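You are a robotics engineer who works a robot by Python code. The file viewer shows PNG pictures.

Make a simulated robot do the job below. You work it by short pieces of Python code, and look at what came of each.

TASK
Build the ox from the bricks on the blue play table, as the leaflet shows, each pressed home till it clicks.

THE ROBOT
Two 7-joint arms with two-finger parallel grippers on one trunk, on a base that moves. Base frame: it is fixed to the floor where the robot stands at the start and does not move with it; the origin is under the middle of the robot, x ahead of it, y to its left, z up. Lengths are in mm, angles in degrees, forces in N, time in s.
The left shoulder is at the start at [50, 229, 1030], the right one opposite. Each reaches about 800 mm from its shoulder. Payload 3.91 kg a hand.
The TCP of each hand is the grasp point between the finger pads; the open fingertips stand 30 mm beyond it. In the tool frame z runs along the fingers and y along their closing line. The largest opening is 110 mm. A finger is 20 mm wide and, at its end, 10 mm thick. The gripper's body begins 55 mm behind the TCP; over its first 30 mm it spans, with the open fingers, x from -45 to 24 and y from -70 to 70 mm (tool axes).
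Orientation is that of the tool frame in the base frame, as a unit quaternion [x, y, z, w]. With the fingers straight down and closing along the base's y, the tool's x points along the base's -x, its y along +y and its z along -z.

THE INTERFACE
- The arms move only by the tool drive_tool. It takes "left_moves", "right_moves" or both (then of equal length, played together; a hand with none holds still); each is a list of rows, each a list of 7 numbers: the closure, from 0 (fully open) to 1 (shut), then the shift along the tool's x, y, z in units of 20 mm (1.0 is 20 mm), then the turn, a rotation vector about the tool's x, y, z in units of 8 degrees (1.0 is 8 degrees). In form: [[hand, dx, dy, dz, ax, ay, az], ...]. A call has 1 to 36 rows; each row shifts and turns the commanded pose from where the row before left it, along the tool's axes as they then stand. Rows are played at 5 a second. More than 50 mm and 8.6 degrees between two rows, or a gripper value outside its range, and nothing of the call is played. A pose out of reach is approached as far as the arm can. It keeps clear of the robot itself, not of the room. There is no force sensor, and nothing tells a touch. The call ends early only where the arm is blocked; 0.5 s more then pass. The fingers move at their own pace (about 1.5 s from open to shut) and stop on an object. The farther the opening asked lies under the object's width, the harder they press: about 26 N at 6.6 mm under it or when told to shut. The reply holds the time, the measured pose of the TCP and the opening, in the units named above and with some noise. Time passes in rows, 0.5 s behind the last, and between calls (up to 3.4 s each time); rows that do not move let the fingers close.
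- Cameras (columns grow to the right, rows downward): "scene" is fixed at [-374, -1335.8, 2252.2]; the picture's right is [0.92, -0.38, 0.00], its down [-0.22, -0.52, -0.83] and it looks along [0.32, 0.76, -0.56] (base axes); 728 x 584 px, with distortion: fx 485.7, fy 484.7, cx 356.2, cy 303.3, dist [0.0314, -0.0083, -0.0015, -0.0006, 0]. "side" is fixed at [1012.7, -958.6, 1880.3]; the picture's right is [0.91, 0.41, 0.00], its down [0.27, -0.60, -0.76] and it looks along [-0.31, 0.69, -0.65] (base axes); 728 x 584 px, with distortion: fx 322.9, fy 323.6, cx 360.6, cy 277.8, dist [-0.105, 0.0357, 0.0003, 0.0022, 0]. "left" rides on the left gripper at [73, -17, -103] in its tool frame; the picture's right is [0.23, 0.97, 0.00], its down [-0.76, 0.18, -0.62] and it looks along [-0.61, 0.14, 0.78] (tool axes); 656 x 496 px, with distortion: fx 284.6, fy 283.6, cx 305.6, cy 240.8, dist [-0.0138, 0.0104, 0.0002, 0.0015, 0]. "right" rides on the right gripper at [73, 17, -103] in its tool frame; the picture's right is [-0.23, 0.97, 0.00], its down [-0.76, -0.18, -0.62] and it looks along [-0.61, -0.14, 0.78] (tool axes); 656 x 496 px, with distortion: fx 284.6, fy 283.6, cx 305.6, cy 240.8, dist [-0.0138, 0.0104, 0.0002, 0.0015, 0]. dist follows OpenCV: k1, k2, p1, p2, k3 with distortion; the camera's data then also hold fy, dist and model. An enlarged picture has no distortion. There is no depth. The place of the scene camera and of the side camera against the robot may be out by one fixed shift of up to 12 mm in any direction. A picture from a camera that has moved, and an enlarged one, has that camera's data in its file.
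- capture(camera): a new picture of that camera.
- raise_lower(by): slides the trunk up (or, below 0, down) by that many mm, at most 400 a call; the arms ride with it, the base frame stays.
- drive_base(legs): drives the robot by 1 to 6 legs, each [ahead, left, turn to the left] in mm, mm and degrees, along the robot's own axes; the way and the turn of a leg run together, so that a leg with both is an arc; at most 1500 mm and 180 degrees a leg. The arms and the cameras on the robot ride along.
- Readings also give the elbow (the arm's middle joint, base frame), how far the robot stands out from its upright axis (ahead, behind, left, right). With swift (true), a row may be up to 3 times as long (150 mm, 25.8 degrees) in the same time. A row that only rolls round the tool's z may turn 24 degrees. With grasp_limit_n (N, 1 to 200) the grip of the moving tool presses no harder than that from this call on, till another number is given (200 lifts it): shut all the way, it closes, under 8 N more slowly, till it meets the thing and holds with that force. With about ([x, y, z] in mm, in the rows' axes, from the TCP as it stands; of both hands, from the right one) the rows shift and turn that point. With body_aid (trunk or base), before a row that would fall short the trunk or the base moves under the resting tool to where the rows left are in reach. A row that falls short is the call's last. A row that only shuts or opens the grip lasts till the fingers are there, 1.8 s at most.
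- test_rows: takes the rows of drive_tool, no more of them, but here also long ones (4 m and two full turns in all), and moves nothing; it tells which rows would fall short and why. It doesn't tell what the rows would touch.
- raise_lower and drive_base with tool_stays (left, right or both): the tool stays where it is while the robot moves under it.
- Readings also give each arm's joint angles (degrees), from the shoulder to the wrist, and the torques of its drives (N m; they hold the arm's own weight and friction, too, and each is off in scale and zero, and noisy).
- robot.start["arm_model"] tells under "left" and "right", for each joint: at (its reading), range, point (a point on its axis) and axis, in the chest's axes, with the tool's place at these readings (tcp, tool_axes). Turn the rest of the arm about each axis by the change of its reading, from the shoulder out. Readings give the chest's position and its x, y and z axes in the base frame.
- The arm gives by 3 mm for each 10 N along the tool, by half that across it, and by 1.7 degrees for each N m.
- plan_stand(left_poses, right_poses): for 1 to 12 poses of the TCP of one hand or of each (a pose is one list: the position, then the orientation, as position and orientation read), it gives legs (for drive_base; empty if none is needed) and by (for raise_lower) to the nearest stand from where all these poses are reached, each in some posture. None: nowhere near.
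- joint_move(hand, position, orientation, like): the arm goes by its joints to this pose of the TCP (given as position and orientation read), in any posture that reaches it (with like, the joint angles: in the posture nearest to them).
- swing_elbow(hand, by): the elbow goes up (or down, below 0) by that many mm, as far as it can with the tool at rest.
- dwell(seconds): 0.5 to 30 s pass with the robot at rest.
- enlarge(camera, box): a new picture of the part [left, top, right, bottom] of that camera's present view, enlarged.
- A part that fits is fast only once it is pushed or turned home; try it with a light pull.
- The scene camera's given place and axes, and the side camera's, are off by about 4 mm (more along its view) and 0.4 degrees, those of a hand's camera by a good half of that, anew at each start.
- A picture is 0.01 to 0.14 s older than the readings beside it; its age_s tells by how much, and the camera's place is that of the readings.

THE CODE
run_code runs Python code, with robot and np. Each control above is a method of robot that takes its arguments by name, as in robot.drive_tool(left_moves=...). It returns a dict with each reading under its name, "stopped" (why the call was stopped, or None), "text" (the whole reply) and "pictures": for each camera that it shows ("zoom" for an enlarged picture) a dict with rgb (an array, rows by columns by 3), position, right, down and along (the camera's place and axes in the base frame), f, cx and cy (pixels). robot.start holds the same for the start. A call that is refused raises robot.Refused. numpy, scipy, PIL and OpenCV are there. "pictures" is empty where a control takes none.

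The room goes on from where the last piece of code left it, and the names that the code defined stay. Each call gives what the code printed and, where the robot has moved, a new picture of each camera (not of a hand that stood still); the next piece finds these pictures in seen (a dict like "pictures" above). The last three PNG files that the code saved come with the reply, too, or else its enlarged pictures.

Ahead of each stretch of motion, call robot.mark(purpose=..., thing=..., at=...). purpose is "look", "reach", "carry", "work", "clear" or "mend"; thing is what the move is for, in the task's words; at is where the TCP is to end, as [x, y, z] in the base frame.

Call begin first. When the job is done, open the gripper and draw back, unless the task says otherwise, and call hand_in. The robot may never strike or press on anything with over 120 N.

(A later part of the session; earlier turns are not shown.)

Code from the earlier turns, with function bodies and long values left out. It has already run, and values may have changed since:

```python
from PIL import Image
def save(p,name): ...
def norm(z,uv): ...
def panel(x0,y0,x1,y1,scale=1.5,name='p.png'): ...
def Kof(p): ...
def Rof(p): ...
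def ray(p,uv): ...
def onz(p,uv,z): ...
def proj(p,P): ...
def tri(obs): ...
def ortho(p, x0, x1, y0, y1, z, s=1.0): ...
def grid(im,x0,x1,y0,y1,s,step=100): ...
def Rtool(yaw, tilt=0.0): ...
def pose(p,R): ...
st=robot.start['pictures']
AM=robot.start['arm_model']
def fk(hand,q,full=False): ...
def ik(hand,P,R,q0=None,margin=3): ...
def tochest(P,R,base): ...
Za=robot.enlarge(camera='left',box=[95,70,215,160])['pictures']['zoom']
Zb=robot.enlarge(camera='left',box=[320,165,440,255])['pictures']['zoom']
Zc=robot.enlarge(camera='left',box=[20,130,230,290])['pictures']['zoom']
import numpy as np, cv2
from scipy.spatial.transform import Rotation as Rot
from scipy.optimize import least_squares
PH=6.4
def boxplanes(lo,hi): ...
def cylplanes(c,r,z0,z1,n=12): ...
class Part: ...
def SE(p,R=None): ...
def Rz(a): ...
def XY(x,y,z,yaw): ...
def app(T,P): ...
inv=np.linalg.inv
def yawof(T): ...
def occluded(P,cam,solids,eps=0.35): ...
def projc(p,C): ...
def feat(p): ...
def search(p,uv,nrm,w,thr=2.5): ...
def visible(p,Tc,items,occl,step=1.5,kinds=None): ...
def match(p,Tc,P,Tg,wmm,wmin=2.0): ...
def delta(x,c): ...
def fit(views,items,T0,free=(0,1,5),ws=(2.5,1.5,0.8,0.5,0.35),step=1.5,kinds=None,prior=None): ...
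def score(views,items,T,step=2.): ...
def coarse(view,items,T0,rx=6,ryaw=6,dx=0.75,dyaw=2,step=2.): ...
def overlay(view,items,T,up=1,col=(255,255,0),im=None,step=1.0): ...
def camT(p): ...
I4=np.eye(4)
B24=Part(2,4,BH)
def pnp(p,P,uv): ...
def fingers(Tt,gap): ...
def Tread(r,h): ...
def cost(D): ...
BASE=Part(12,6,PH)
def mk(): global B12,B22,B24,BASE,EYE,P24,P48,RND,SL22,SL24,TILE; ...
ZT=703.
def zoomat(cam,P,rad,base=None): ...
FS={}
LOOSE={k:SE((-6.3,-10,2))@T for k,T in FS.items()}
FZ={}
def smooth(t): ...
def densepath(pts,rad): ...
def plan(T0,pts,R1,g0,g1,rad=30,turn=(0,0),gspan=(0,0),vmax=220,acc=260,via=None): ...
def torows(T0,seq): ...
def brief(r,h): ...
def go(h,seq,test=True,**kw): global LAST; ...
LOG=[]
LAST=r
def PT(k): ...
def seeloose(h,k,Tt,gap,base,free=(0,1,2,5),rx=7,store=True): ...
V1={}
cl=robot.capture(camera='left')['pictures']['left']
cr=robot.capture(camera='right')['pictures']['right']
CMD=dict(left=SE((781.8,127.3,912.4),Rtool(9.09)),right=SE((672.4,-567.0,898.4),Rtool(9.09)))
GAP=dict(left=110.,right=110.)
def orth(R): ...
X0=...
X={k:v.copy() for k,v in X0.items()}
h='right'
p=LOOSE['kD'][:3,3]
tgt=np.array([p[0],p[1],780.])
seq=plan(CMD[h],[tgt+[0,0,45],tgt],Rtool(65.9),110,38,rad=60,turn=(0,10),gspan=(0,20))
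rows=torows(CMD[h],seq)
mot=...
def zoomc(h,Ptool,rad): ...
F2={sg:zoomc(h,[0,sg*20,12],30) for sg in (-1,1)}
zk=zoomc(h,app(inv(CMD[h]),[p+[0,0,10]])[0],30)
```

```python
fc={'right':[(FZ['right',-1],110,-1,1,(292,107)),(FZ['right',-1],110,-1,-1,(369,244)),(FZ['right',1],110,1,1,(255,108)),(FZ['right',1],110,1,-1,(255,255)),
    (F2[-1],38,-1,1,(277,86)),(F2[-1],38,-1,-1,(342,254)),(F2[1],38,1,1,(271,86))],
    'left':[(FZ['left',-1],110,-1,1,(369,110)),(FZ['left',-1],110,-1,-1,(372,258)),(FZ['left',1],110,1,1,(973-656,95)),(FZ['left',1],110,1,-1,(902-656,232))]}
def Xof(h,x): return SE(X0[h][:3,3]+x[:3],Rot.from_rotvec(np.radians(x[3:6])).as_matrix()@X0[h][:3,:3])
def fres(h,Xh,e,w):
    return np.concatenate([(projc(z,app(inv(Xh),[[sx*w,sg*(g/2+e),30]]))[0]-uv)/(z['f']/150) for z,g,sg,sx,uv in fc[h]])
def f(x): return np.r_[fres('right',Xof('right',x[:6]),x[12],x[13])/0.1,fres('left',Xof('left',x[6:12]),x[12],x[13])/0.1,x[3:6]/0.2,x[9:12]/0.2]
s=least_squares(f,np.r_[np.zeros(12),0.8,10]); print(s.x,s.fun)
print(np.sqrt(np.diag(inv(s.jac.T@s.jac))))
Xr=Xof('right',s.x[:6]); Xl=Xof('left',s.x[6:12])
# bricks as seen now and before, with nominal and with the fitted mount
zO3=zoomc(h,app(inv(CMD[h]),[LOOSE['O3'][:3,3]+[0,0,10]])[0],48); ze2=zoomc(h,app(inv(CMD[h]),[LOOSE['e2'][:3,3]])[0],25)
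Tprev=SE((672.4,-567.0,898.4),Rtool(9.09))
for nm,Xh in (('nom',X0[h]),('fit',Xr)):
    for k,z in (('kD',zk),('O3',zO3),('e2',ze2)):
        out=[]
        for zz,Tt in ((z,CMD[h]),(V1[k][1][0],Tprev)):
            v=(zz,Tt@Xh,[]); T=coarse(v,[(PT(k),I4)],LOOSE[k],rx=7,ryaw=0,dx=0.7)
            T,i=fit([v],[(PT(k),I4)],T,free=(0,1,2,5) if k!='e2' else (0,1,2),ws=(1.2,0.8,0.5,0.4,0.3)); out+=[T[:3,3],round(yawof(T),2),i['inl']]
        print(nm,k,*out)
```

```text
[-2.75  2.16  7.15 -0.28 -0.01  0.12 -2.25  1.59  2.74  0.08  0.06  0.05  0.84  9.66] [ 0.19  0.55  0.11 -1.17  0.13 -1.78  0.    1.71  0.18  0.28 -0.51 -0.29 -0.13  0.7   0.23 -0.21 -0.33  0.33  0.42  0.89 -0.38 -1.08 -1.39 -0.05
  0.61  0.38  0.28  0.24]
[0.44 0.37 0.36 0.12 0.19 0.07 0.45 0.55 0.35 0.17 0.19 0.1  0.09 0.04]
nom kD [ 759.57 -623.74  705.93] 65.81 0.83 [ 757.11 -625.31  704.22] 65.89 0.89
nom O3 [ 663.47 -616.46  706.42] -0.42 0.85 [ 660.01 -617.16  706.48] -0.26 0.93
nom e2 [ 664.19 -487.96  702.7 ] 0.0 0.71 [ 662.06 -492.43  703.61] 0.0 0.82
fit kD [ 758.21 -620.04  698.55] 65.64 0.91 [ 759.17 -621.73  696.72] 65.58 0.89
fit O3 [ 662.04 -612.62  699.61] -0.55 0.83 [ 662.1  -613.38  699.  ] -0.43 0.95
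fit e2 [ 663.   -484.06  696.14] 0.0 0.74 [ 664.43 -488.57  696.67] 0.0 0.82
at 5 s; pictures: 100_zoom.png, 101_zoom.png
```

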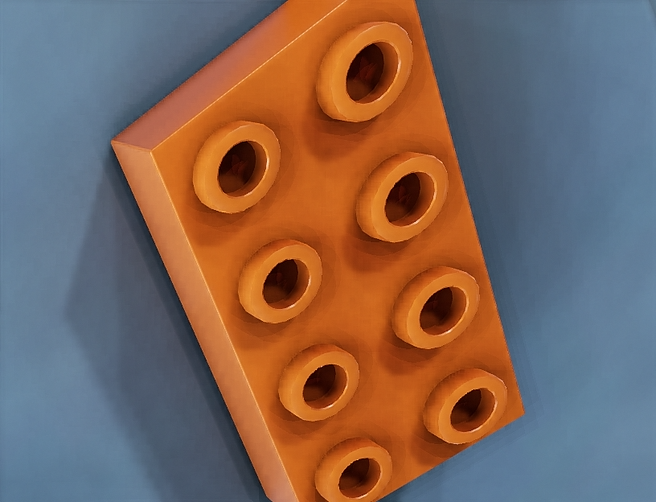

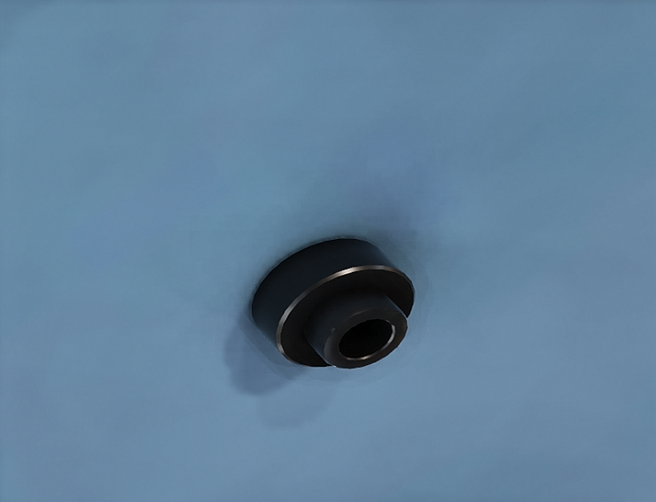

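```python
X['right']=Xr; X['left']=Xl
def setfeat(gam):
    global feat
    def feat(p):
        if p.get('_g')!=gam:
            im=np.asarray(p['rgb']).astype(np.float32)
            p['_f']=cv2.GaussianBlur(((im+8)/128)**gam*128/gam*1.4,(0,0),0.7).astype(np.float32); p['_g']=gam
        return p['_f']
TLa=SE((781.8,127.3,912.4),Rtool(9.09))
for gam in (0.5,1.0,1.5):
    setfeat(gam); out=[]
    for k,z,Tt,hh in [('kD',zk,CMD[h],h),('O3',zO3,CMD[h],h),('e2',ze2,CMD[h],h)]+[(k,V1[k][1][0],Tprev,h) for k in ('kD','kC','O3','O2','w2')]+[(k,V1[k][1][0],TLa,'left') for k in ('kA','p48','blue','slope')]:
        v=(z,Tt@X[hh],fingers(Tt,110) if hh=='left' else []); T=SE((0,0,-4))@LOOSE[k]; T=coarse(v,[(PT(k),I4)],T,rx=7,ryaw=0,dx=0.7)
        T,i=fit([v],[(PT(k),I4)],T,free=(0,1,2,5) if PT(k).kind!='round' else (0,1,2),ws=(1.2,0.8,0.5,0.4,0.3)); out.append((k,round(float(T[2,3]),1),i['med']))
    print(gam,out)
```

```text
0.5 [('kD', 698.6, 0.058), ('O3', 699.6, 0.059), ('e2', 696.2, 0.11), ('kD', 696.7, 0.06), ('kC', 696.5, 0.087), ('O3', 699.0, 0.05), ('O2', 699.5, 0.06), ('w2', 699.7, 0.038), ('kA', 695.3, 0.063), ('p48', 698.4, 0.056), ('blue', 699.3, 0.07), ('slope', 699.4, 0.06)]
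1.0 [('kD', 698.6, 0.051), ('O3', 699.6, 0.064), ('e2', 696.4, 0.109), ('kD', 696.8, 0.062), ('kC', 696.5, 0.084), ('O3', 698.9, 0.053), ('O2', 699.4, 0.065), ('w2', 699.7, 0.037), ('kA', 695.6, 0.06), ('p48', 698.3, 0.064), ('blue', 699.3, 0.08), ('slope', 699.2, 0.061)]
1.5 [('kD', 698.6, 0.053), ('O3', 699.6, 0.064), ('e2', 696.7, 0.101), ('kD', 696.9, 0.059), ('kC', 696.6, 0.081), ('O3', 698.8, 0.055), ('O2', 699.4, 0.066), ('w2', 699.7, 0.032), ('kA', 695.9, 0.054), ('p48', 698.3, 0.074), ('blue', 699.3, 0.087), ('slope', 699.0, 0.065)]
at 5 s; pictures: none, as the robot has not moved
```

```python
setfeat(0.75)
POSES={}; MEAS=[]
def addmeas(pid,hh,Tt,k,items,z,T,oc,nmax=160):
    POSES[pid]=(hh,Tt.copy()); v=(z,Tt@X[hh],oc)
    T,i=fit([v],items,T,free=(0,1,2,3,4,5),ws=(1.0,0.6,0.4,0.3))
    p,Ti,P,uv,n,g,sc,K,_=fit.last[0][0]; D=delta(fit.last[1],fit.last[2]); P=app(inv(T)@D,P)
    r=((projc(p,app(Ti@T,P))-uv)*n).sum(1)/sc; j=np.where(abs(r)<0.2)[0]; j=np.random.RandomState(1).permutation(j)[:nmax]
    MEAS.append((pid,k,{a:b for a,b in p.items() if a not in('rgb','_f')},P[j],uv[j],n[j],sc)); return T
def first(k,z,Tt,hh,oc):
    v=(z,Tt@X[hh],oc); T=coarse(v,[(PT(k),I4)],SE((0,0,-4))@LOOSE[k],rx=7,ryaw=0,dx=0.7); return fit([v],[(PT(k),I4)],T,free=(0,1,2,5),ws=(1.2,0.8))[0]
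BAP={}
for pid,hh,Tt,lst,gp in [('L0','left',SE((531.3,193.5,912.4),Rtool(0)),[('O1',Za),('p24',Zb),('base',Zc)],110),('L1','left',TLa,[(k,V1[k][1][0]) for k in('p48','blue','slope')],110),
                      ('R1','right',Tprev,[(k,V1[k][1][0]) for k in('O3','O2')],110),('R2','right',CMD['right'],[('O3',zO3)],38)]:
    for k,z in lst:
        oc=fingers(Tt,gp); T=first(k,z,Tt,hh,oc); BAP[k]=T; addmeas(pid,hh,Tt,k,[(PT(k),I4)],z,T,oc)
def BA():
    global ZT
    ks=sorted({m[1] for m in MEAS}); ps=list(POSES); hs=('right','left')
    def unpack(x):
        Xs={hh:Xof(hh,x[6*i:6*i+6]) for i,hh in enumerate(hs)}; e,w,zt=x[12:15]
        Ts={k:XY(x[15+3*i],x[16+3*i],zt,x[17+3*i]) for i,k in enumerate(ks)}; o=15+3*len(ks)
        Ps={p:POSES[p][1]@delta(x[o+6*i:o+6*i+6],np.zeros(3)) for i,p in enumerate(ps)}
        return Xs,e,w,zt,Ts,Ps,x[o:].reshape(-1,6)
    def f(x):
        Xs,e,w,zt,Ts,Ps,d=unpack(x); r=[fres(hh,Xs[hh],e,w)/0.1 for hh in hs]+[x[3:6]/0.25,x[9:12]/0.25,(d/[.5,.5,.5,.07,.07,.07]).ravel()]
        for pid,k,p,P,uv,n,sc in MEAS:
            r.append(((projc(p,app(inv(Ps[pid]@Xs[POSES[pid][0]])@Ts[k],P))-uv)*n).sum(1)/sc/0.25)
        return np.concatenate(r)
    x0=np.r_[np.concatenate([np.r_[X[hh][:3,3]-X0[hh][:3,3],np.degrees(Rot.from_matrix(X[hh][:3,:3]@X0[hh][:3,:3].T).as_rotvec())] for hh in hs]),0.84,9.66,700,np.concatenate([[BAP[k][0,3],BAP[k][1,3],yawof(BAP[k])] for k in ks]),np.zeros(6*len(ps))]
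    s=least_squares(f,x0); Xs,e,w,zt,Ts,Ps,d=unpack(s.x); sd=np.sqrt(np.diag(inv(s.jac.T@s.jac)))
    print('R',s.x[:6],'+-',sd[:6]);print('L',s.x[6:12],'+-',sd[6:12]);print('e,w,zt',s.x[12:15],sd[12:15])
    for p,dd in zip(ps,d): print(p,dd)
    X.update(Xs); ZT=zt; BAP.update(Ts); return Ts
Ts=BA()
for k,T in Ts.items(): print(k,T[:3,3],round(yawof(T),2)); LOOSE[k]=T
def measure_loose(h,k,z=None,rx=6,show=True):
    q=PT(k); T0=LOOSE[k].copy(); T0[2,3]=ZT; rnd=q.kind=='round'
    if z is None: z=zoomc(h,app(inv(CMD[h]),[T0[:3,3]+[0,0,q.h/2]])[0],np.hypot(q.nx,q.ny)*8*1.15+10)
    v=(z,CMD[h]@X[h],fingers(CMD[h],GAP[h]))
    T=coarse(v,[(q,I4)],T0,rx=rx,dx=0.7,ryaw=0 if rnd else 1.5,dyaw=1.5)
    T,i=fit([v],[(q,I4)],T,free=(0,1) if rnd else (0,1,5),ws=(1.2,0.8,0.5,0.4))
    T2,i2=fit([v],[(q,I4)],T,free=(0,1,2) if rnd else (0,1,2,5),ws=(0.5,0.4,0.3))
    print(k,T[:3,3],round(yawof(T),2),i,'moved',T[:2,3]-T0[:2,3],'| free z',T2[:3,3],i2)
    if show: Image.fromarray(overlay(v,[(q,I4)],T,1,step=2)).save('m.png')
    LOOSE[k]=T; return T,v
T,v=measure_loose('right','kD',zk)
```

```text
R [-3.    2.26  7.01 -0.24  0.1   0.13] +- [0.27 0.23 0.29 0.07 0.1  0.06]
L [-2.36  0.8   2.8  -0.17  0.08 -0.07] +- [0.21 0.21 0.26 0.06 0.07 0.06]
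e,w,zt [  0.85   9.66 699.23] [0.09 0.04 0.37]
L0 [-0.   -0.   -0.12 -0.02 -0.01 -0.  ]
L1 [ 0.   -0.   -0.19 -0.02  0.01 -0.  ]
R1 [-0.2   0.33 -0.07 -0.   -0.    0.02]
R2 [ 0.39 -0.01  0.37  0.02  0.01 -0.04]
O1 [572.01  48.32 699.23] -66.19
O2 [ 712.18 -369.33  699.23] 45.3
O3 [ 661.9  -613.12  699.23] -0.51
base [700.08   0.24 699.23] -80.66
blue [975.44  93.24 699.23] 58.24
p24 [632.02 293.45 699.23] -128.87
p48 [908.87 247.1  699.23] -81.71
slope [885.22  77.11 699.23] -176.12
kD [ 757.99 -620.41  699.23] 65.58 {'n': 209, 'of': 210, 'med': 0.06, 'inl': 0.78} moved [1.3  5.25] | free z [ 758.16 -620.14  698.62] {'n': 206, 'of': 210, 'med': 0.066, 'inl': 0.88}
at 5 s; pictures: m.png
```

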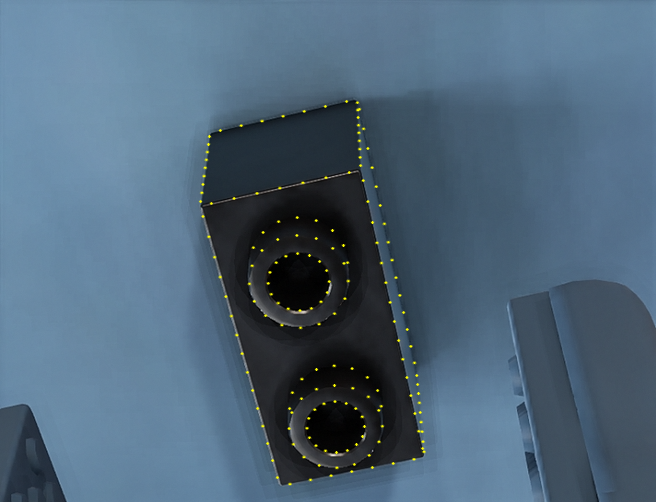

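```python
ks=['O1','O2','O3','base','blue','p24','p48','slope','kD']
Aff=np.linalg.lstsq(np.array([np.r_[FS[k][:2,3],1] for k in ks]),np.array([LOOSE[k][:2,3] for k in ks]),rcond=None)[0]
print([ (k,np.r_[FS[k][:2,3],1]@Aff-LOOSE[k][:2,3]) for k in ks])
for k in FS:
    if k not in ks:
        xy=np.r_[FS[k][:2,3],1]@Aff; ya=yawof(LOOSE[k]) if k in V1 else yawof(FS[k]); LOOSE[k]=XY(xy[0],xy[1],ZT,ya)
TB=LOOSE['base'].copy()
def fl(p): return [round(float(v),1) for v in p]
h='left'; p=LOOSE['kA'][:3,3]; tgt=np.array([p[0],p[1],ZT+76]); print(tgt,yawof(LOOSE['kA']))
seq=plan(CMD[h],[tgt+[0,0,50],tgt],Rtool(yawof(LOOSE['kA'])),110,34,rad=70,turn=(0,10),gspan=(0,20))
robot.mark(purpose='reach',thing='black 1x2 brick',at=fl(tgt))
r=go(h,seq)
F3={sg:zoomc(h,[0,sg*18,12],30) for sg in (-1,1)}
Image.fromarray(np.hstack([F3[-1]['rgb'],F3[1]['rgb']]).astype(np.uint8)).save('a.png')
T,v=measure_loose('left','kA')
```

```text
[('O1', array([-0.08,  0.05])), ('O2', array([-0.26, -0.32])), ('O3', array([0.43, 0.06])), ('base', array([-0.28, -0.02])), ('blue', array([-0.07, -0.02])), ('p24', array([0.16, 0.03])), ('p48', array([0.27, 0.03])), ('slope', array([-0.06,  0.03])), ('kD', array([-0.11,  0.16]))]
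[792.89 312.33 775.23] -51.82402862740359
left t 8.1 pos [794.2 311.9 775.6] meas-cmd [ 1.31 -0.43  0.37] rot [ 0.15  0.05 -0.13] gap 33.6 stopped None 
   q [73.4, 44.3, -71.8, 60.9, 76.7, -89.8, -46.1] elbow [493.9, 321.5, 970.5] chest [288.4, -149.0, 1031.5]
kA [792.59 312.43 699.23] -52.29 {'n': 209, 'of': 210, 'med': 0.103, 'inl': 0.69} moved [-0.3  0.1] | free z [793.13 311.97 697.7 ] {'n': 208, 'of': 210, 'med': 0.07, 'inl': 0.72}
at 8 s; pictures: scene, left, side, a.png, m.png
```

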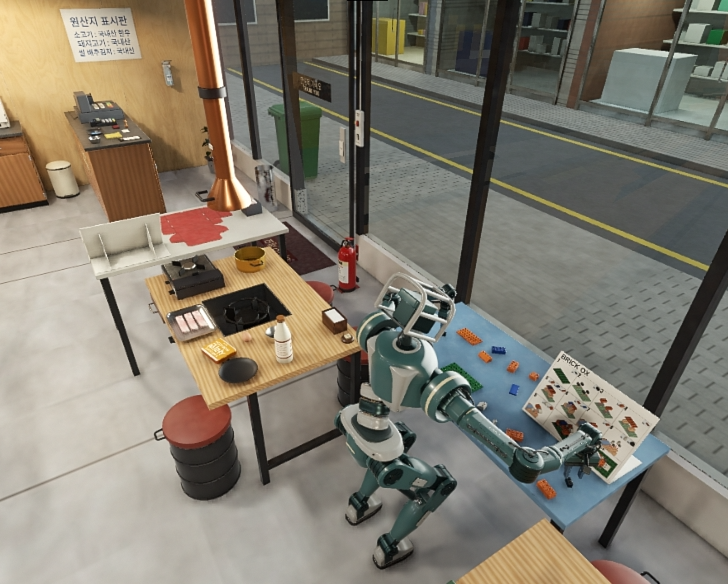

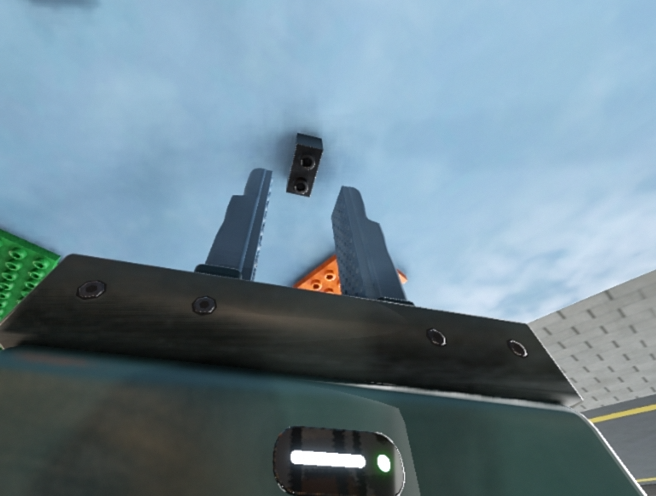

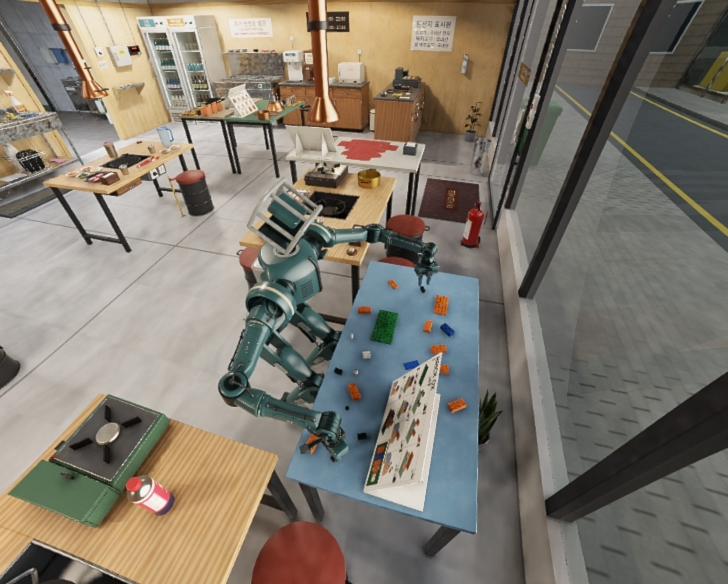

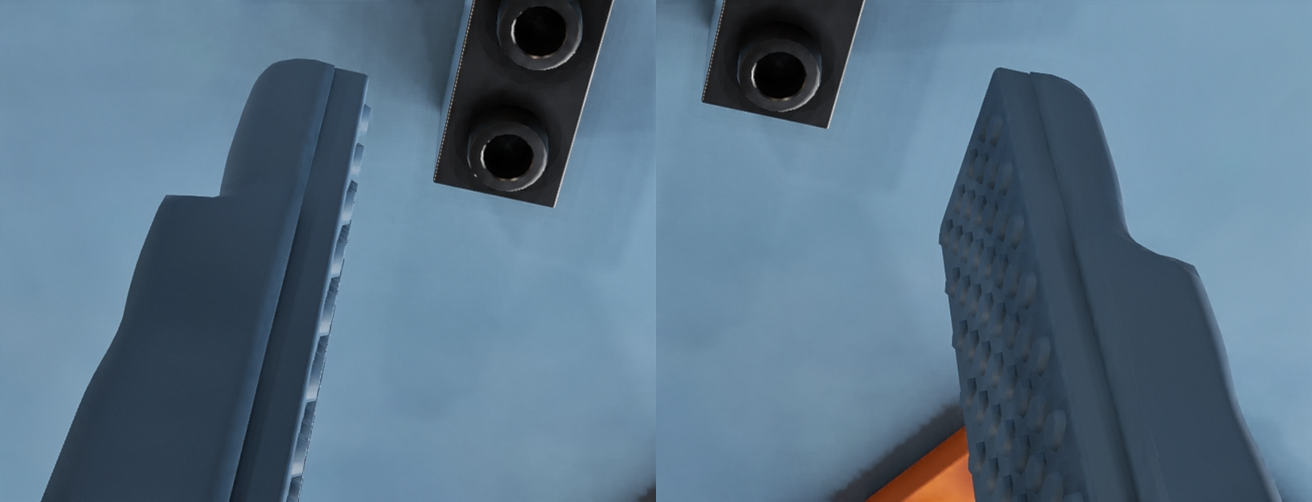

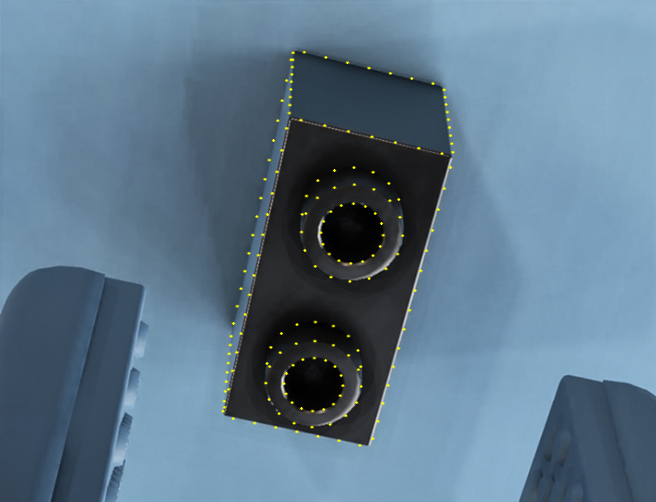

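```python
fc['left']+=[(F3[-1],33.8,-1,1,(368,74)),(F3[1],33.8,1,1,(342,66)),(F3[1],33.8,1,-1,(284,234))]
BA(); TB=BAP['base'].copy()
BUILT=[(BASE,I4.copy())]; HELD={}
def tgtpose(x,y,z,yaw=0): return XY(x,y,z,yaw)
def graspseq(h,k,yaw,tip,width,off=(0,0),tilt=0,T0=None,g0=None):
    """from the hover: down onto the part and shut"""
    T=LOOSE[k].copy(); T[2,3]=ZT; R=Rtool(yaw,tilt)
    p=app(T,[[off[0],off[1],tip]])[0]-R[:,2]*30
    return SE(p,R),T
def pick(h,k,name,yaw,tip,width,off=(0,0),tilt=0,pre=None):
    G,T=graspseq(h,k,yaw,tip,width,off,tilt); p=G[:3,3]
    robot.mark(purpose='reach',thing=name,at=fl(p))
    if pre is None:
        dz=CMD[h][2,3]-p[2]
        seq=plan(CMD[h],[p+[0,0,dz*0.62],p],G[:3,:3],GAP[h],GAP[h],rad=dz*0.25,turn=(0,dz*.5),acc=200)
    else: seq=pre(G)
    seq+=[(G,seq[-1][1]),(G,max(width-9,0))]
    r=go(h,seq); HELD[h]=(k,inv(G)@T); return r
def carry(h,name,Tl,hover=10,lift=55,above=35,way=()):
    k,H=HELD[h]; G=SE((0,0,hover))@TB@Tl@inv(H); p=G[:3,3]; p0=CMD[h][:3,3]
    seq=plan(CMD[h],[p0+[0,0,lift],*way,p+[0,0,above],p],G[:3,:3],GAP[h],GAP[h],rad=[(lift-15,90)]+[(120,120)]*len(way)+[(80,above-5)],turn=(20,15))
    robot.mark(purpose='carry',thing=name,at=fl(p)); return go(h,seq)
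h='right'; LOOSE['kD'][2,3]=ZT
r=pick(h,'kD','black 1x2 brick',yawof(LOOSE['kD']),7.5,15.6)
assert 12<r['right_finger_gap']<17
TL=tgtpose(-64,-24,PH,180)
r=carry(h,'black 1x2 brick',TL)
```

```text
R [-2.95  2.26  7.05 -0.24  0.08  0.13] +- [0.25 0.23 0.24 0.07 0.1  0.06]
L [-2.37  0.75  2.87 -0.17  0.09 -0.1 ] +- [0.19 0.18 0.22 0.05 0.07 0.06]
e,w,zt [  0.84   9.7  699.17] [0.06 0.03 0.34]
L0 [ 0.   -0.   -0.15 -0.02 -0.01  0.  ]
L1 [-0.   -0.   -0.22 -0.01  0.    0.  ]
R1 [-0.18  0.34 -0.04  0.    0.    0.02]
R2 [ 0.39 -0.03  0.41  0.02  0.02 -0.04]
right t 10.2 pos [ 757.2 -621.2  736.3] meas-cmd [-0.79 -0.79 -0.37] rot [0.   0.   0.08] gap 14.6 stopped None 
   q [35.0, 81.5, -47.0, 86.2, 83.7, -78.0, -53.9] elbow [466.5, -660.4, 989.1] chest [288.4, -149.0, 1031.5]
right t 14.9 pos [665.   59.4 754.6] meas-cmd [-1.05 -0.15  1.53] rot [ 0.09 -0.07 -0.13] gap 14.6 stopped None 
   q [69.8, -11.8, -82.1, 69.7, 67.3, -93.9, -11.1] elbow [636.3, -240.3, 927.2] chest [288.4, -147.6, 1031.2]
at 15 s; pictures: scene, right, side
```

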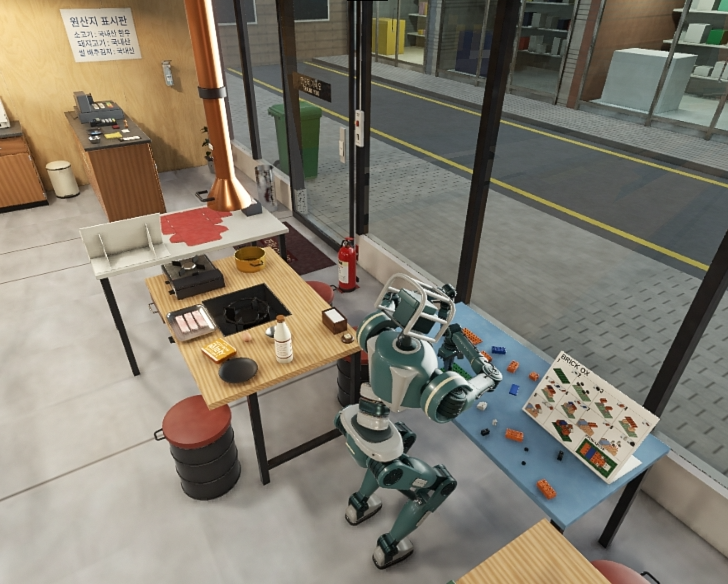

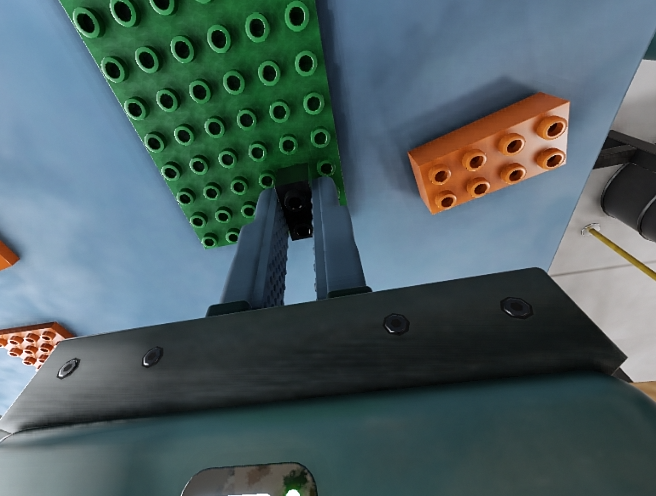

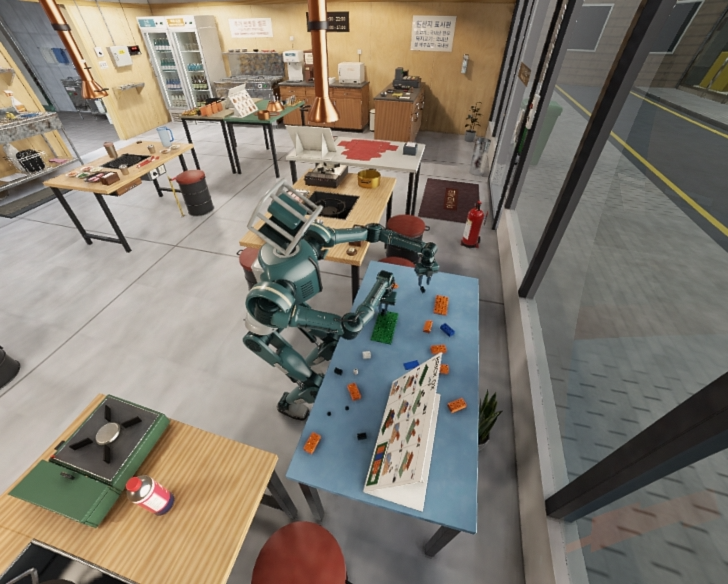

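```python
def fingers(Tt,gap):
    g=gap/2
    return [(Tt,[boxplanes((-10.6,g+.3,-60),(10.6,g+11.5,30.7)),boxplanes((-10.6,-g-11.5,-60),(10.6,-g-.3,30.7)),
                 boxplanes((-12,g+1,-60),(12,g+17,10)),boxplanes((-12,-g-17,-60),(12,-g-1,10)),boxplanes((-14,g,-60),(14,g+20,-30)),boxplanes((-14,-g-20,-60),(14,-g,-30)),
                 boxplanes((-45,-75,-85),(25.5,75,-53))])]
def eul(T): return np.degrees(Rot.from_matrix(T[:3,:3]).as_rotvec())
def look(h,TL=None,held=True,gap=None,Tt=None,show=True,heldfree=(0,1,5),wide=(75,),rxb=2.5):
    """fit held part and build in the hand camera; frame = commanded tool pose"""
    Tt=CMD[h] if Tt is None else Tt; gap=LAST[h+'_finger_gap'] if gap is None else gap
    Tc=Tt@X[h]; oc=fingers(Tt,gap); out={}
    ocb=list(oc); ims=[]
    if held:
        k,H=HELD[h]; q=PT(k); Tp=Tt@H; rnd=q.kind=='round'
        z1=zoomc(h,app(H,[[0,0,q.h/2]])[0],np.hypot(q.nx,q.ny)*8*1.1+14); v1=(z1,Tc,oc)
        fr=tuple(f for f in heldfree if not(rnd and f==5))
        T,i=fit([v1],[(q,I4)],Tp,free=fr,ws=(1.5,1.0,0.6,0.4,0.3),step=1.0)
        T6,i6=fit([v1],[(q,I4)],T,free=(0,1,2,3,4) if rnd else range(6),ws=(0.6,0.4,0.3),step=1.0)
        D=inv(Tp)@T; D6=inv(Tp)@T6
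        print('held: shift',D[:3,3],'rot',eul(D),i,'\n  6dof',D6[:3,3],eul(D6),i6)
        out.update(T=T,T6=T6,v1=v1); ocb=ocb+[(T,[s+np.array([0,0,0,0.6]) for s in q.sol])]
    vs=[]
    if held: vs.append((z1,Tc,ocb))
    ctr=app(inv(Tt)@TB,[(TL if TL is not None else I4)[:3,3]])[0]
    for w in wide: vs.append((zoomc(h,ctr+[25,0,0],w),Tc,ocb))
    B0=coarse(vs[-1],BUILT,TB,rx=rxb,dx=0.5,ryaw=0,step=3) if rxb else TB
    B,i=fit(vs,BUILT,B0,free=(0,1,2,5),ws=(1.5,0.8,0.5),step=2)
    B6,i6=fit(vs,BUILT,B,free=range(6),ws=(0.5,0.4),step=2)
    D=inv(TB)@B6; print('build: shift',D[:3,3],'rot',eul(D),i6,' 4dof',(inv(TB)@B)[:3,3],i['inl'])
    out.update(B=B6,vs=vs)
    if held and TL is not None:
        for nm in('T','T6'):
            E=inv(B6@SE(TL[:3,3]))@out[nm]@inv(SE((0,0,0),TL[:3,:3])); print(' part vs seat (plate axes)',nm,E[:3,3],eul(E))
    if show:
        if held: ims.append(overlay(v1,[(q,I4)],T,1,col=(255,0,255),im=overlay(vs[0],BUILT,B6,1,step=2),step=1.5))
        im=overlay(vs[-1],BUILT,B6,1,step=3); ims.append(im)
        Image.fromarray(np.hstack(ims)).save('m.png')
    return out
o=look('right',TL)
```

```text
held: shift [ 0.17 -0.13  0.  ] rot [ 0.    0.   -0.43] {'n': 157, 'of': 163, 'med': 0.055, 'inl': 0.86} 
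  6dof [ 0.07 -0.1   0.34] [-0.09 -0.46 -0.41] {'n': 156, 'of': 163, 'med': 0.042, 'inl': 0.89}
build: shift [ 0.04 -0.15  0.62] rot [-0.06 -0.01 -0.37] {'n': 1419, 'of': 1429, 'med': 0.076, 'inl': 0.81}  4dof [ 0.02 -0.13  0.56] 0.81
 part vs seat (plate axes) T [-0.05 -0.15  9.37] [ 0.06  0.01 -0.06]
 part vs seat (plate axes) T6 [ 0.05 -0.18  9.7 ] [ 0.14  0.48 -0.04]
at 15 s; pictures: m.png
```

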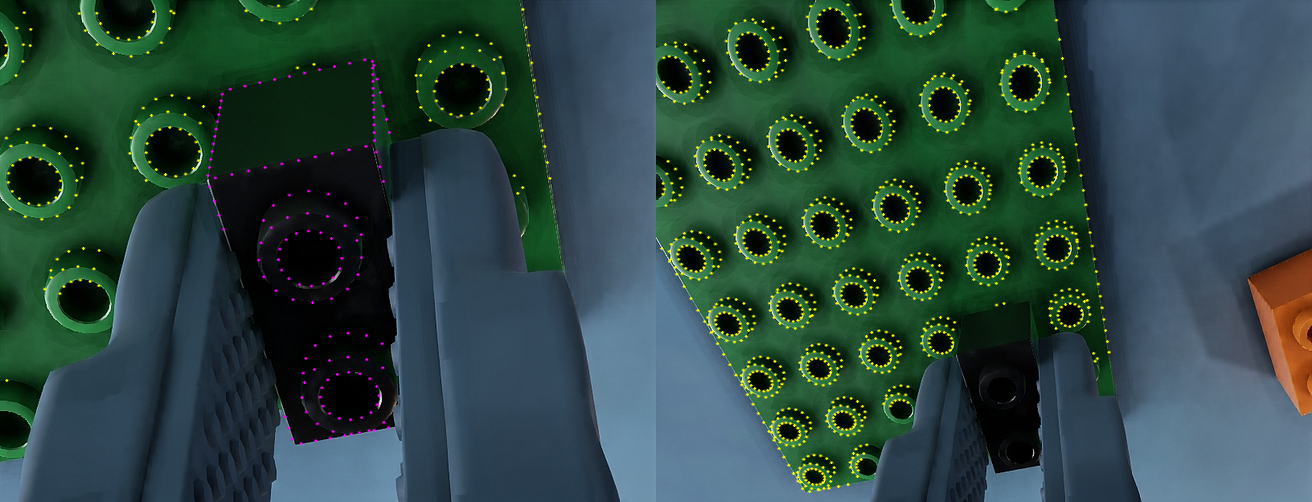

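```python
def seat_from(h,o,TL,use='T'):
    """tool pose (commanded frame) with the part home"""
    Tt=CMD[h]; H=inv(Tt)@o[use]; B=o['B']
    want=B@TL; cur=Tt@H
    dy=yawof(want@inv(cur)) if PT(HELD[h][0]).kind!='round' else 0
    R=Rz(dy)@Tt[:3,:3]; return SE(want[:3,3]-R@H[:3,3],R),H
def press(h,name,S,over,hold=1):
    robot.mark(purpose='work',thing=name,at=fl(S[:3,3]))
    dz=CMD[h][2,3]-S[2,3]; zs=[]
    if dz>6.5: zs=[(dz+5.2)/2+0.6,5.6,4.4]
    z=zs[-1] if zs else dz
    n=int(np.ceil((z+over)/2.6)); zs+=list(np.linspace(z,-over,n+1)[1:])+[-over]*hold
    return go(h,[(SE((0,0,z))@S,GAP[h]) for z in zs])
S,H=seat_from(h,o,TL); HELD[h]=(HELD[h][0],H); TBr=o['B']; print(S[:3,3])
r=press(h,'black 1x2 brick',S,4)
TB=TBr
o2=look(h,TL,Tt=S,heldfree=(0,1,2,5),rxb=0)
print(r['right_joint torques'],LOG[-2][2]['right_joint torques'])
```

```text
[666.19  59.52 743.7 ]
right t 16.6 pos [666.1  58.5 746.4] meas-cmd [-0.09 -1.02  6.7 ] rot [0.16 0.01 0.09] gap 14.6 stopped None 
   q [69.2, -12.1, -82.6, 68.7, 66.7, -93.3, -11.6] elbow [634.5, -237.1, 926.6] chest [287.2, -148.3, 1029.5]
held: shift [-0.21  0.03  0.33] rot [0.   0.   0.03] {'n': 149, 'of': 163, 'med': 0.03, 'inl': 0.85} 
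  6dof [-0.06  0.01  0.29] [-0.04 -0.47  0.03] {'n': 152, 'of': 163, 'med': 0.037, 'inl': 0.88}
build: shift [-0.23 -0.71  0.5 ] rot [-0.23 -0.43 -0.15] {'n': 1184, 'of': 1388, 'med': 0.157, 'inl': 0.41}  4dof [-0.21 -0.5  -0.13] 0.39
 part vs seat (plate axes) T [0.55 0.48 0.22] [0.29 0.45 0.19]
 part vs seat (plate axes) T6 [0.41 0.5  0.18] [0.33 0.92 0.18]
[7.66, -2.31, 1.48, 1.31, 0.17, 0.8, 0.12] [13.29, -2.4, 5.14, 1.79, -0.07, 0.01, 0.01]
at 17 s; pictures: scene, right, side, m.png
```

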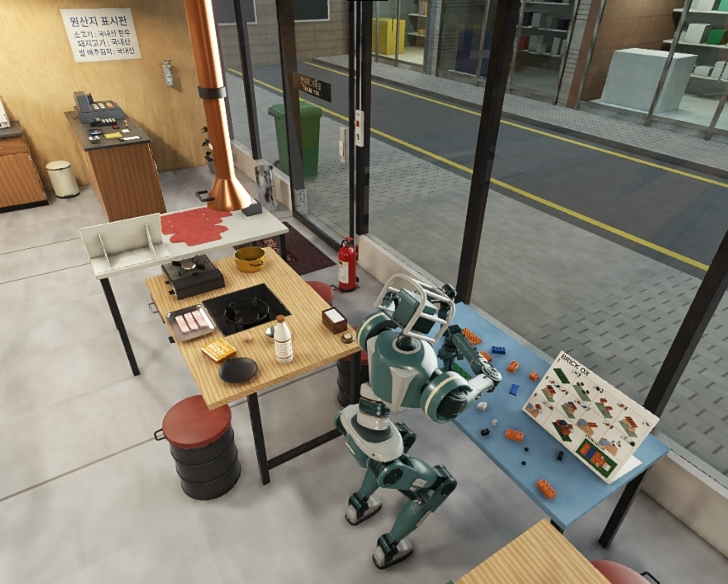

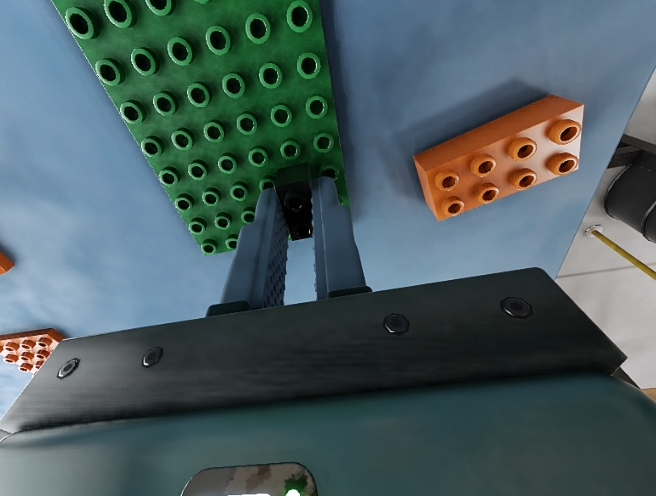

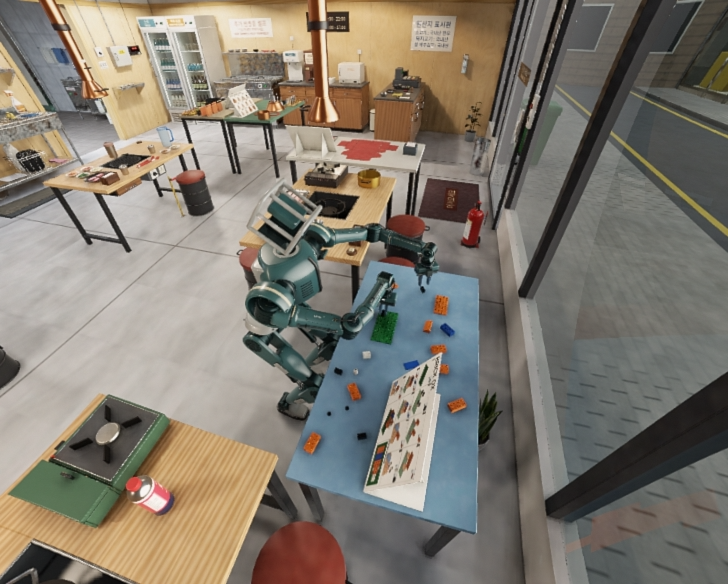

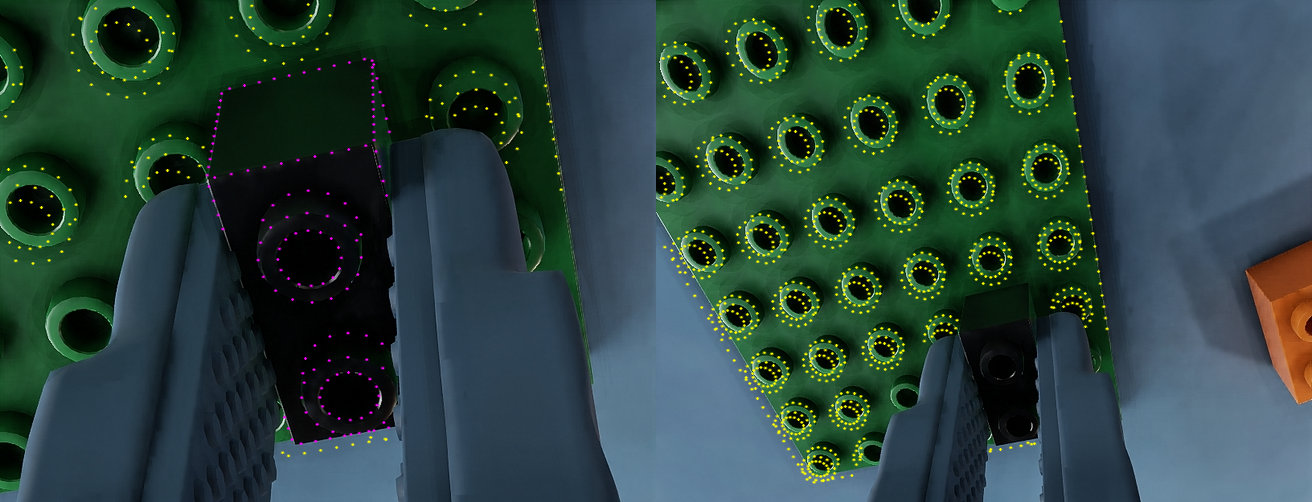

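```python
def zsearch(view,items,T0,dzs,rx=1.5,step=3):
    p,Tc,oc=view; F=feat(p); P,Tg,K=visible(p,Tc,[(q,T0@t) for q,t in items],oc,step)
    if len(P)>700: i=np.random.RandomState(0).choice(len(P),700,replace=False);P,Tg=P[i],Tg[i]
    Ti=inv(Tc);sc=p['f']/np.median(app(Ti,P)[:,2]);G=cv2.GaussianBlur(F,(0,0),max(0.5,0.2*sc))
    gx=cv2.Sobel(G,cv2.CV_32F,1,0);gy=cv2.Sobel(G,cv2.CV_32F,0,1)
    uv=projc(p,app(Ti,P));t=projc(p,app(Ti,P+Tg*.1))-uv;t/=np.linalg.norm(t,axis=1,keepdims=True)+1e-9
    g=np.arange(-rx,rx+1e-6,0.5);S=np.array([(a,b,c) for a in g for b in g for c in dzs])
    U=projc(p,app(Ti,(P[None]+S[:,None]).reshape(-1,3))).reshape(len(S),-1,2).astype(np.float32)
    v=np.linalg.norm(-cv2.remap(gx,U[...,0],U[...,1],1)*t[None,:,1:2]+cv2.remap(gy,U[...,0],U[...,1],1)*t[None,:,0:1],axis=2)
    return SE(S[np.sqrt(v).mean(1).argmax()])@T0
def look(h,TL=None,held=True,gap=None,Tt=None,show=True,heldfree=(0,1,5),wide=(75,),rxb=2.5,dzs=np.arange(-2,2.1,.5),hdz=None):
    Tt=CMD[h] if Tt is None else Tt; gap=LAST[h+'_finger_gap'] if gap is None else gap
    Tc=Tt@X[h]; oc=fingers(Tt,gap); out={}; ocb=list(oc); ims=[]
    if held:
        k,H=HELD[h]; q=PT(k); Tp=Tt@H; rnd=q.kind=='round'
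        z1=zoomc(h,app(H,[[0,0,q.h/2]])[0],np.hypot(q.nx,q.ny)*8*1.1+14); v1=(z1,Tc,oc)
        fr=tuple(f for f in heldfree if not(rnd and f==5))
        T=zsearch(v1,[(q,I4)],Tp,hdz if hdz is not None else [0],rx=1.5,step=1)
        T,i=fit([v1],[(q,I4)],T,free=fr,ws=(1.0,0.6,0.4,0.3),step=1.0)
        T6,i6=fit([v1],[(q,I4)],T,free=(0,1,2,3,4) if rnd else range(6),ws=(0.6,0.4,0.3),step=1.0)
        D=inv(Tp)@T; D6=inv(Tp)@T6
        print('held: shift',D[:3,3],'rot',eul(D),i['inl'],'| 6dof',D6[:3,3],eul(D6),i6['inl'])
        out.update(T=T,T6=T6,v1=v1); ocb=ocb+[(T,[s+np.array([0,0,0,0.6]) for s in q.sol])]
    vs=[]
    if held: vs.append((z1,Tc,ocb))
    ctr=app(inv(Tt)@TB,[(TL if TL is not None else I4)[:3,3]])[0]
    for w in wide: vs.append((zoomc(h,ctr+[25,0,0],w),Tc,ocb))
    B0=zsearch(vs[-1],BUILT,TB,dzs,rx=rxb)
    B,i=fit(vs,BUILT,B0,free=(0,1,2,5),ws=(1.0,0.6),step=2)
    B6,i6=fit(vs,BUILT,B,free=range(6),ws=(0.6,0.4),step=2)
    D=inv(TB)@B6; print('build: shift',D[:3,3],'rot',eul(D),i6)
    out.update(B=B6,vs=vs)
    if held and TL is not None:
        for nm in('T','T6'):
            E=inv(B6@SE(TL[:3,3]))@out[nm]@inv(SE((0,0,0),TL[:3,:3])); print(' part vs seat',nm,E[:3,3],eul(E)); out['E'+nm]=E
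    if show:
        if held: ims.append(overlay(v1,[(q,I4)],T,1,col=(255,0,255),im=overlay(vs[0],BUILT,B6,1,step=2),step=1.5))
        im=overlay(vs[-1],BUILT,B6,1,step=3); ims.append(im)
        Image.fromarray(np.hstack(ims)).save('m.png')
    return out
def force(h,r1,r0):
    P,R,pts,ax=fk(h,r1[h+'_joint angles'],True)
    J=np.array([np.cross(ax[i],(P+R[:,2]*25-pts[i]))/1000 for i in range(7)])
    dt=np.array(r1[h+'_joint torques'])-np.array(r0[h+'_joint torques'])
    F=np.linalg.lstsq(J,dt,rcond=None)[0]; return np.array(r1['chest axes']).T@F
print('force by the hand',force(h,LOG[-1][2],LOG[-2][2]))
o2=look(h,TL,Tt=S,dzs=np.arange(-5,1.1,.5),rxb=1.5)
```

```text
force by the hand [ -2.     2.99 -14.59]
held: shift [-0.01 -0.02  0.  ] rot [0. 0. 0.] 0.85 | 6dof [-0.07  0.02  0.29] [-0.02 -0.44  0.06] 0.88
build: shift [-0.33 -0.86 -3.33] rot [-0.07  0.11  0.1 ] {'n': 1385, 'of': 1390, 'med': 0.076, 'inl': 0.81}
 part vs seat T [0.28 0.98 3.18] [ 0.12 -0.1  -0.09]
 part vs seat T6 [0.34 0.93 3.47] [ 0.15  0.35 -0.04]
at 17 s; pictures: m.png
```

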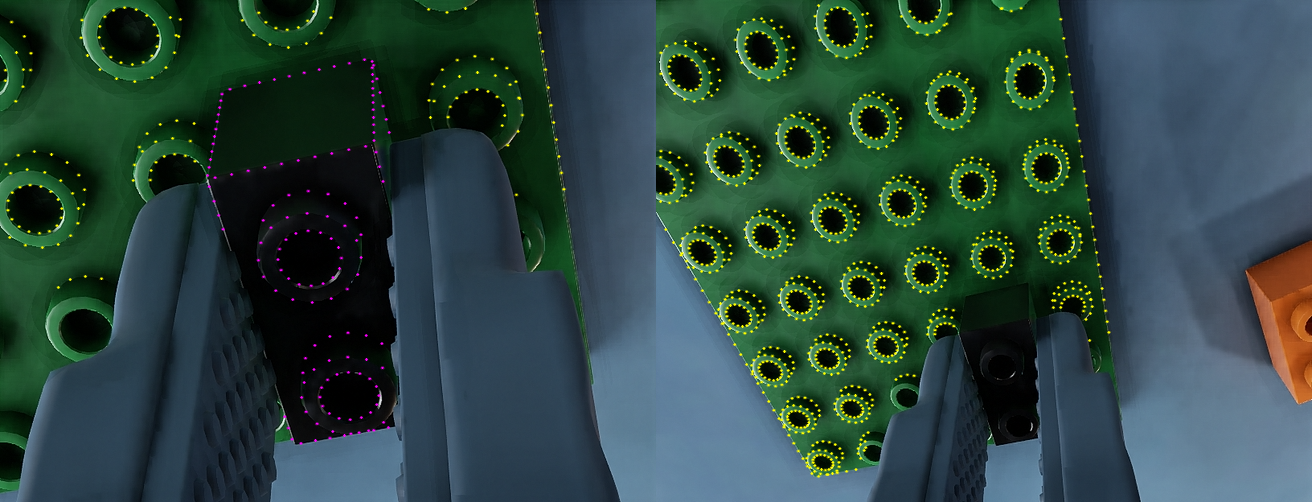

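```python
for oo in (o,o2):
    v=oo['vs'][-1]; T0=oo['B']@inv(BAP['base'])@LOOSE['O1']
    T,i=fit([v],[(B24,I4)],T0,free=(0,1),ws=(1.5,1,0.5,0.3),step=0.7); D=inv(oo['B'])@T; print(D[:3,3],yawof(D),i)
print((inv(BAP['base'])@LOOSE['O1'])[:3,3])
zO=zoomc(h,app(inv(S),[LOOSE['O1'][:3,3]+[0,0,10]])[0],50); v=(zO,S@X[h],[])
T,i=fit([v],[(B24,I4)],o2['B']@inv(BAP['base'])@LOOSE['O1'],free=(0,1,2,5),ws=(1.5,1,0.5,0.3)); D=inv(o2['B'])@T; print(D[:3,3],yawof(D),i)
for hh,c,r in LOG[-2:]:
    P,R=fk(hh,r[hh+'_joint angles']); print(np.array(r['chest axes']).T@P+[287.7,-148.3,1030]-c[:3,3], r['chest axes'],r['trunk travel left (down, up)'])
z=zoomc(h,[12,0,36],14); im=np.asarray(z['rgb']).astype(float); Image.fromarray(np.clip((im/255)**0.55*300,0,255).astype(np.uint8)).save('a.png')
zs=zoomat('side',app(TB,[[-64,-24,15]])[0]+[6,9,0],30,st['side']); save(zs,'b.png')
```

```text
[ -68.21 -118.62    0.06] 14.444953321213921 {'n': 177, 'of': 177, 'med': 0.062, 'inl': 0.95}
[ -68.07 -118.52    0.06] 14.444953321213921 {'n': 185, 'of': 185, 'med': 0.054, 'inl': 0.91}
[ -68.22 -118.62    0.06]
[ -68.49 -118.77   -0.73] 14.416566774231757 {'n': 533, 'of': 542, 'med': 0.059, 'inl': 0.82}
[-0.95 -0.24 -0.81] [[0.9874, 0.1581, 0.0], [-0.1581, 0.9874, 0.0], [0.0, 0.0, 1.0]] [-250.0, 253.0]
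[0.3  0.45 5.6 ] [[0.9874, 0.158, 0.001], [-0.158, 0.9874, 0.0006], [-0.0009, -0.0008, 1.0]] [-250.0, 253.0]
at 17 s; pictures: a.png, b.png
```

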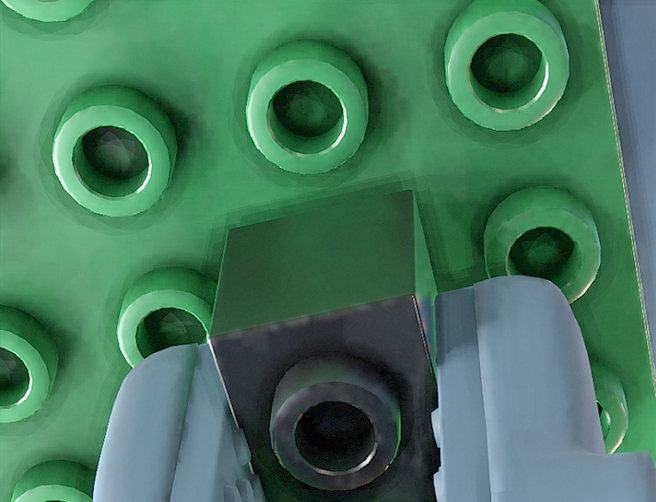

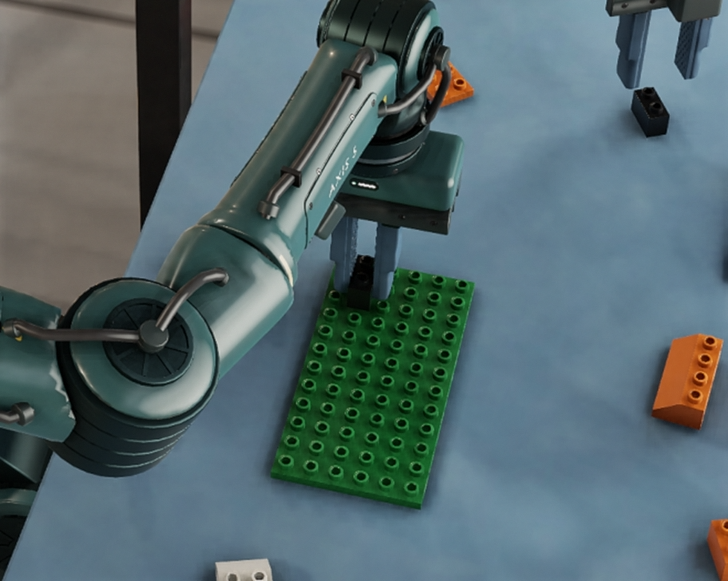

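```python
d=-TB[:3,:3]@np.array([0.3,0.95,0]); S2=SE(d)@S
robot.mark(purpose='work',thing='black 1x2 brick',at=fl(S2[:3,3]))
r0=LOG[-2][2]
r=go(h,[(SE((0,0,z))@S2,GAP[h]) for z in (-4,-5.5,-7,-7)])
print('force',force(h,r,r0))
o3=look(h,TL,Tt=S,dzs=np.arange(-5,1.1,.5),rxb=1.5,hdz=np.arange(0,3.1,.5),heldfree=(0,1,2,5))
```

```text
right t 17.5 pos [666.1  58.6 746.3] meas-cmd [ 0.89 -1.07  9.6 ] rot [0.24 0.1  0.02] gap 14.6 stopped None 
   q [69.2, -12.1, -82.6, 68.7, 66.6, -93.3, -11.6] elbow [637.8, -239.6, 929.4] chest [286.9, -148.5, 1029.5]
force [ -1.74   5.03 -21.25]
held: shift [-0.19  0.    0.32] rot [0. 0. 0.] 0.84 | 6dof [-0.11  0.1   0.38] [ 0.29 -0.43  0.2 ] 0.87
build: shift [-0.3  -0.9  -3.31] rot [-0.19  0.09  0.12] {'n': 1384, 'of': 1389, 'med': 0.077, 'inl': 0.79}
 part vs seat T [0.42 0.99 3.46] [ 0.24 -0.07 -0.12]
 part vs seat T6 [0.35 0.89 3.52] [-0.05  0.36  0.08]
at 18 s; pictures: scene, side, m.png
```

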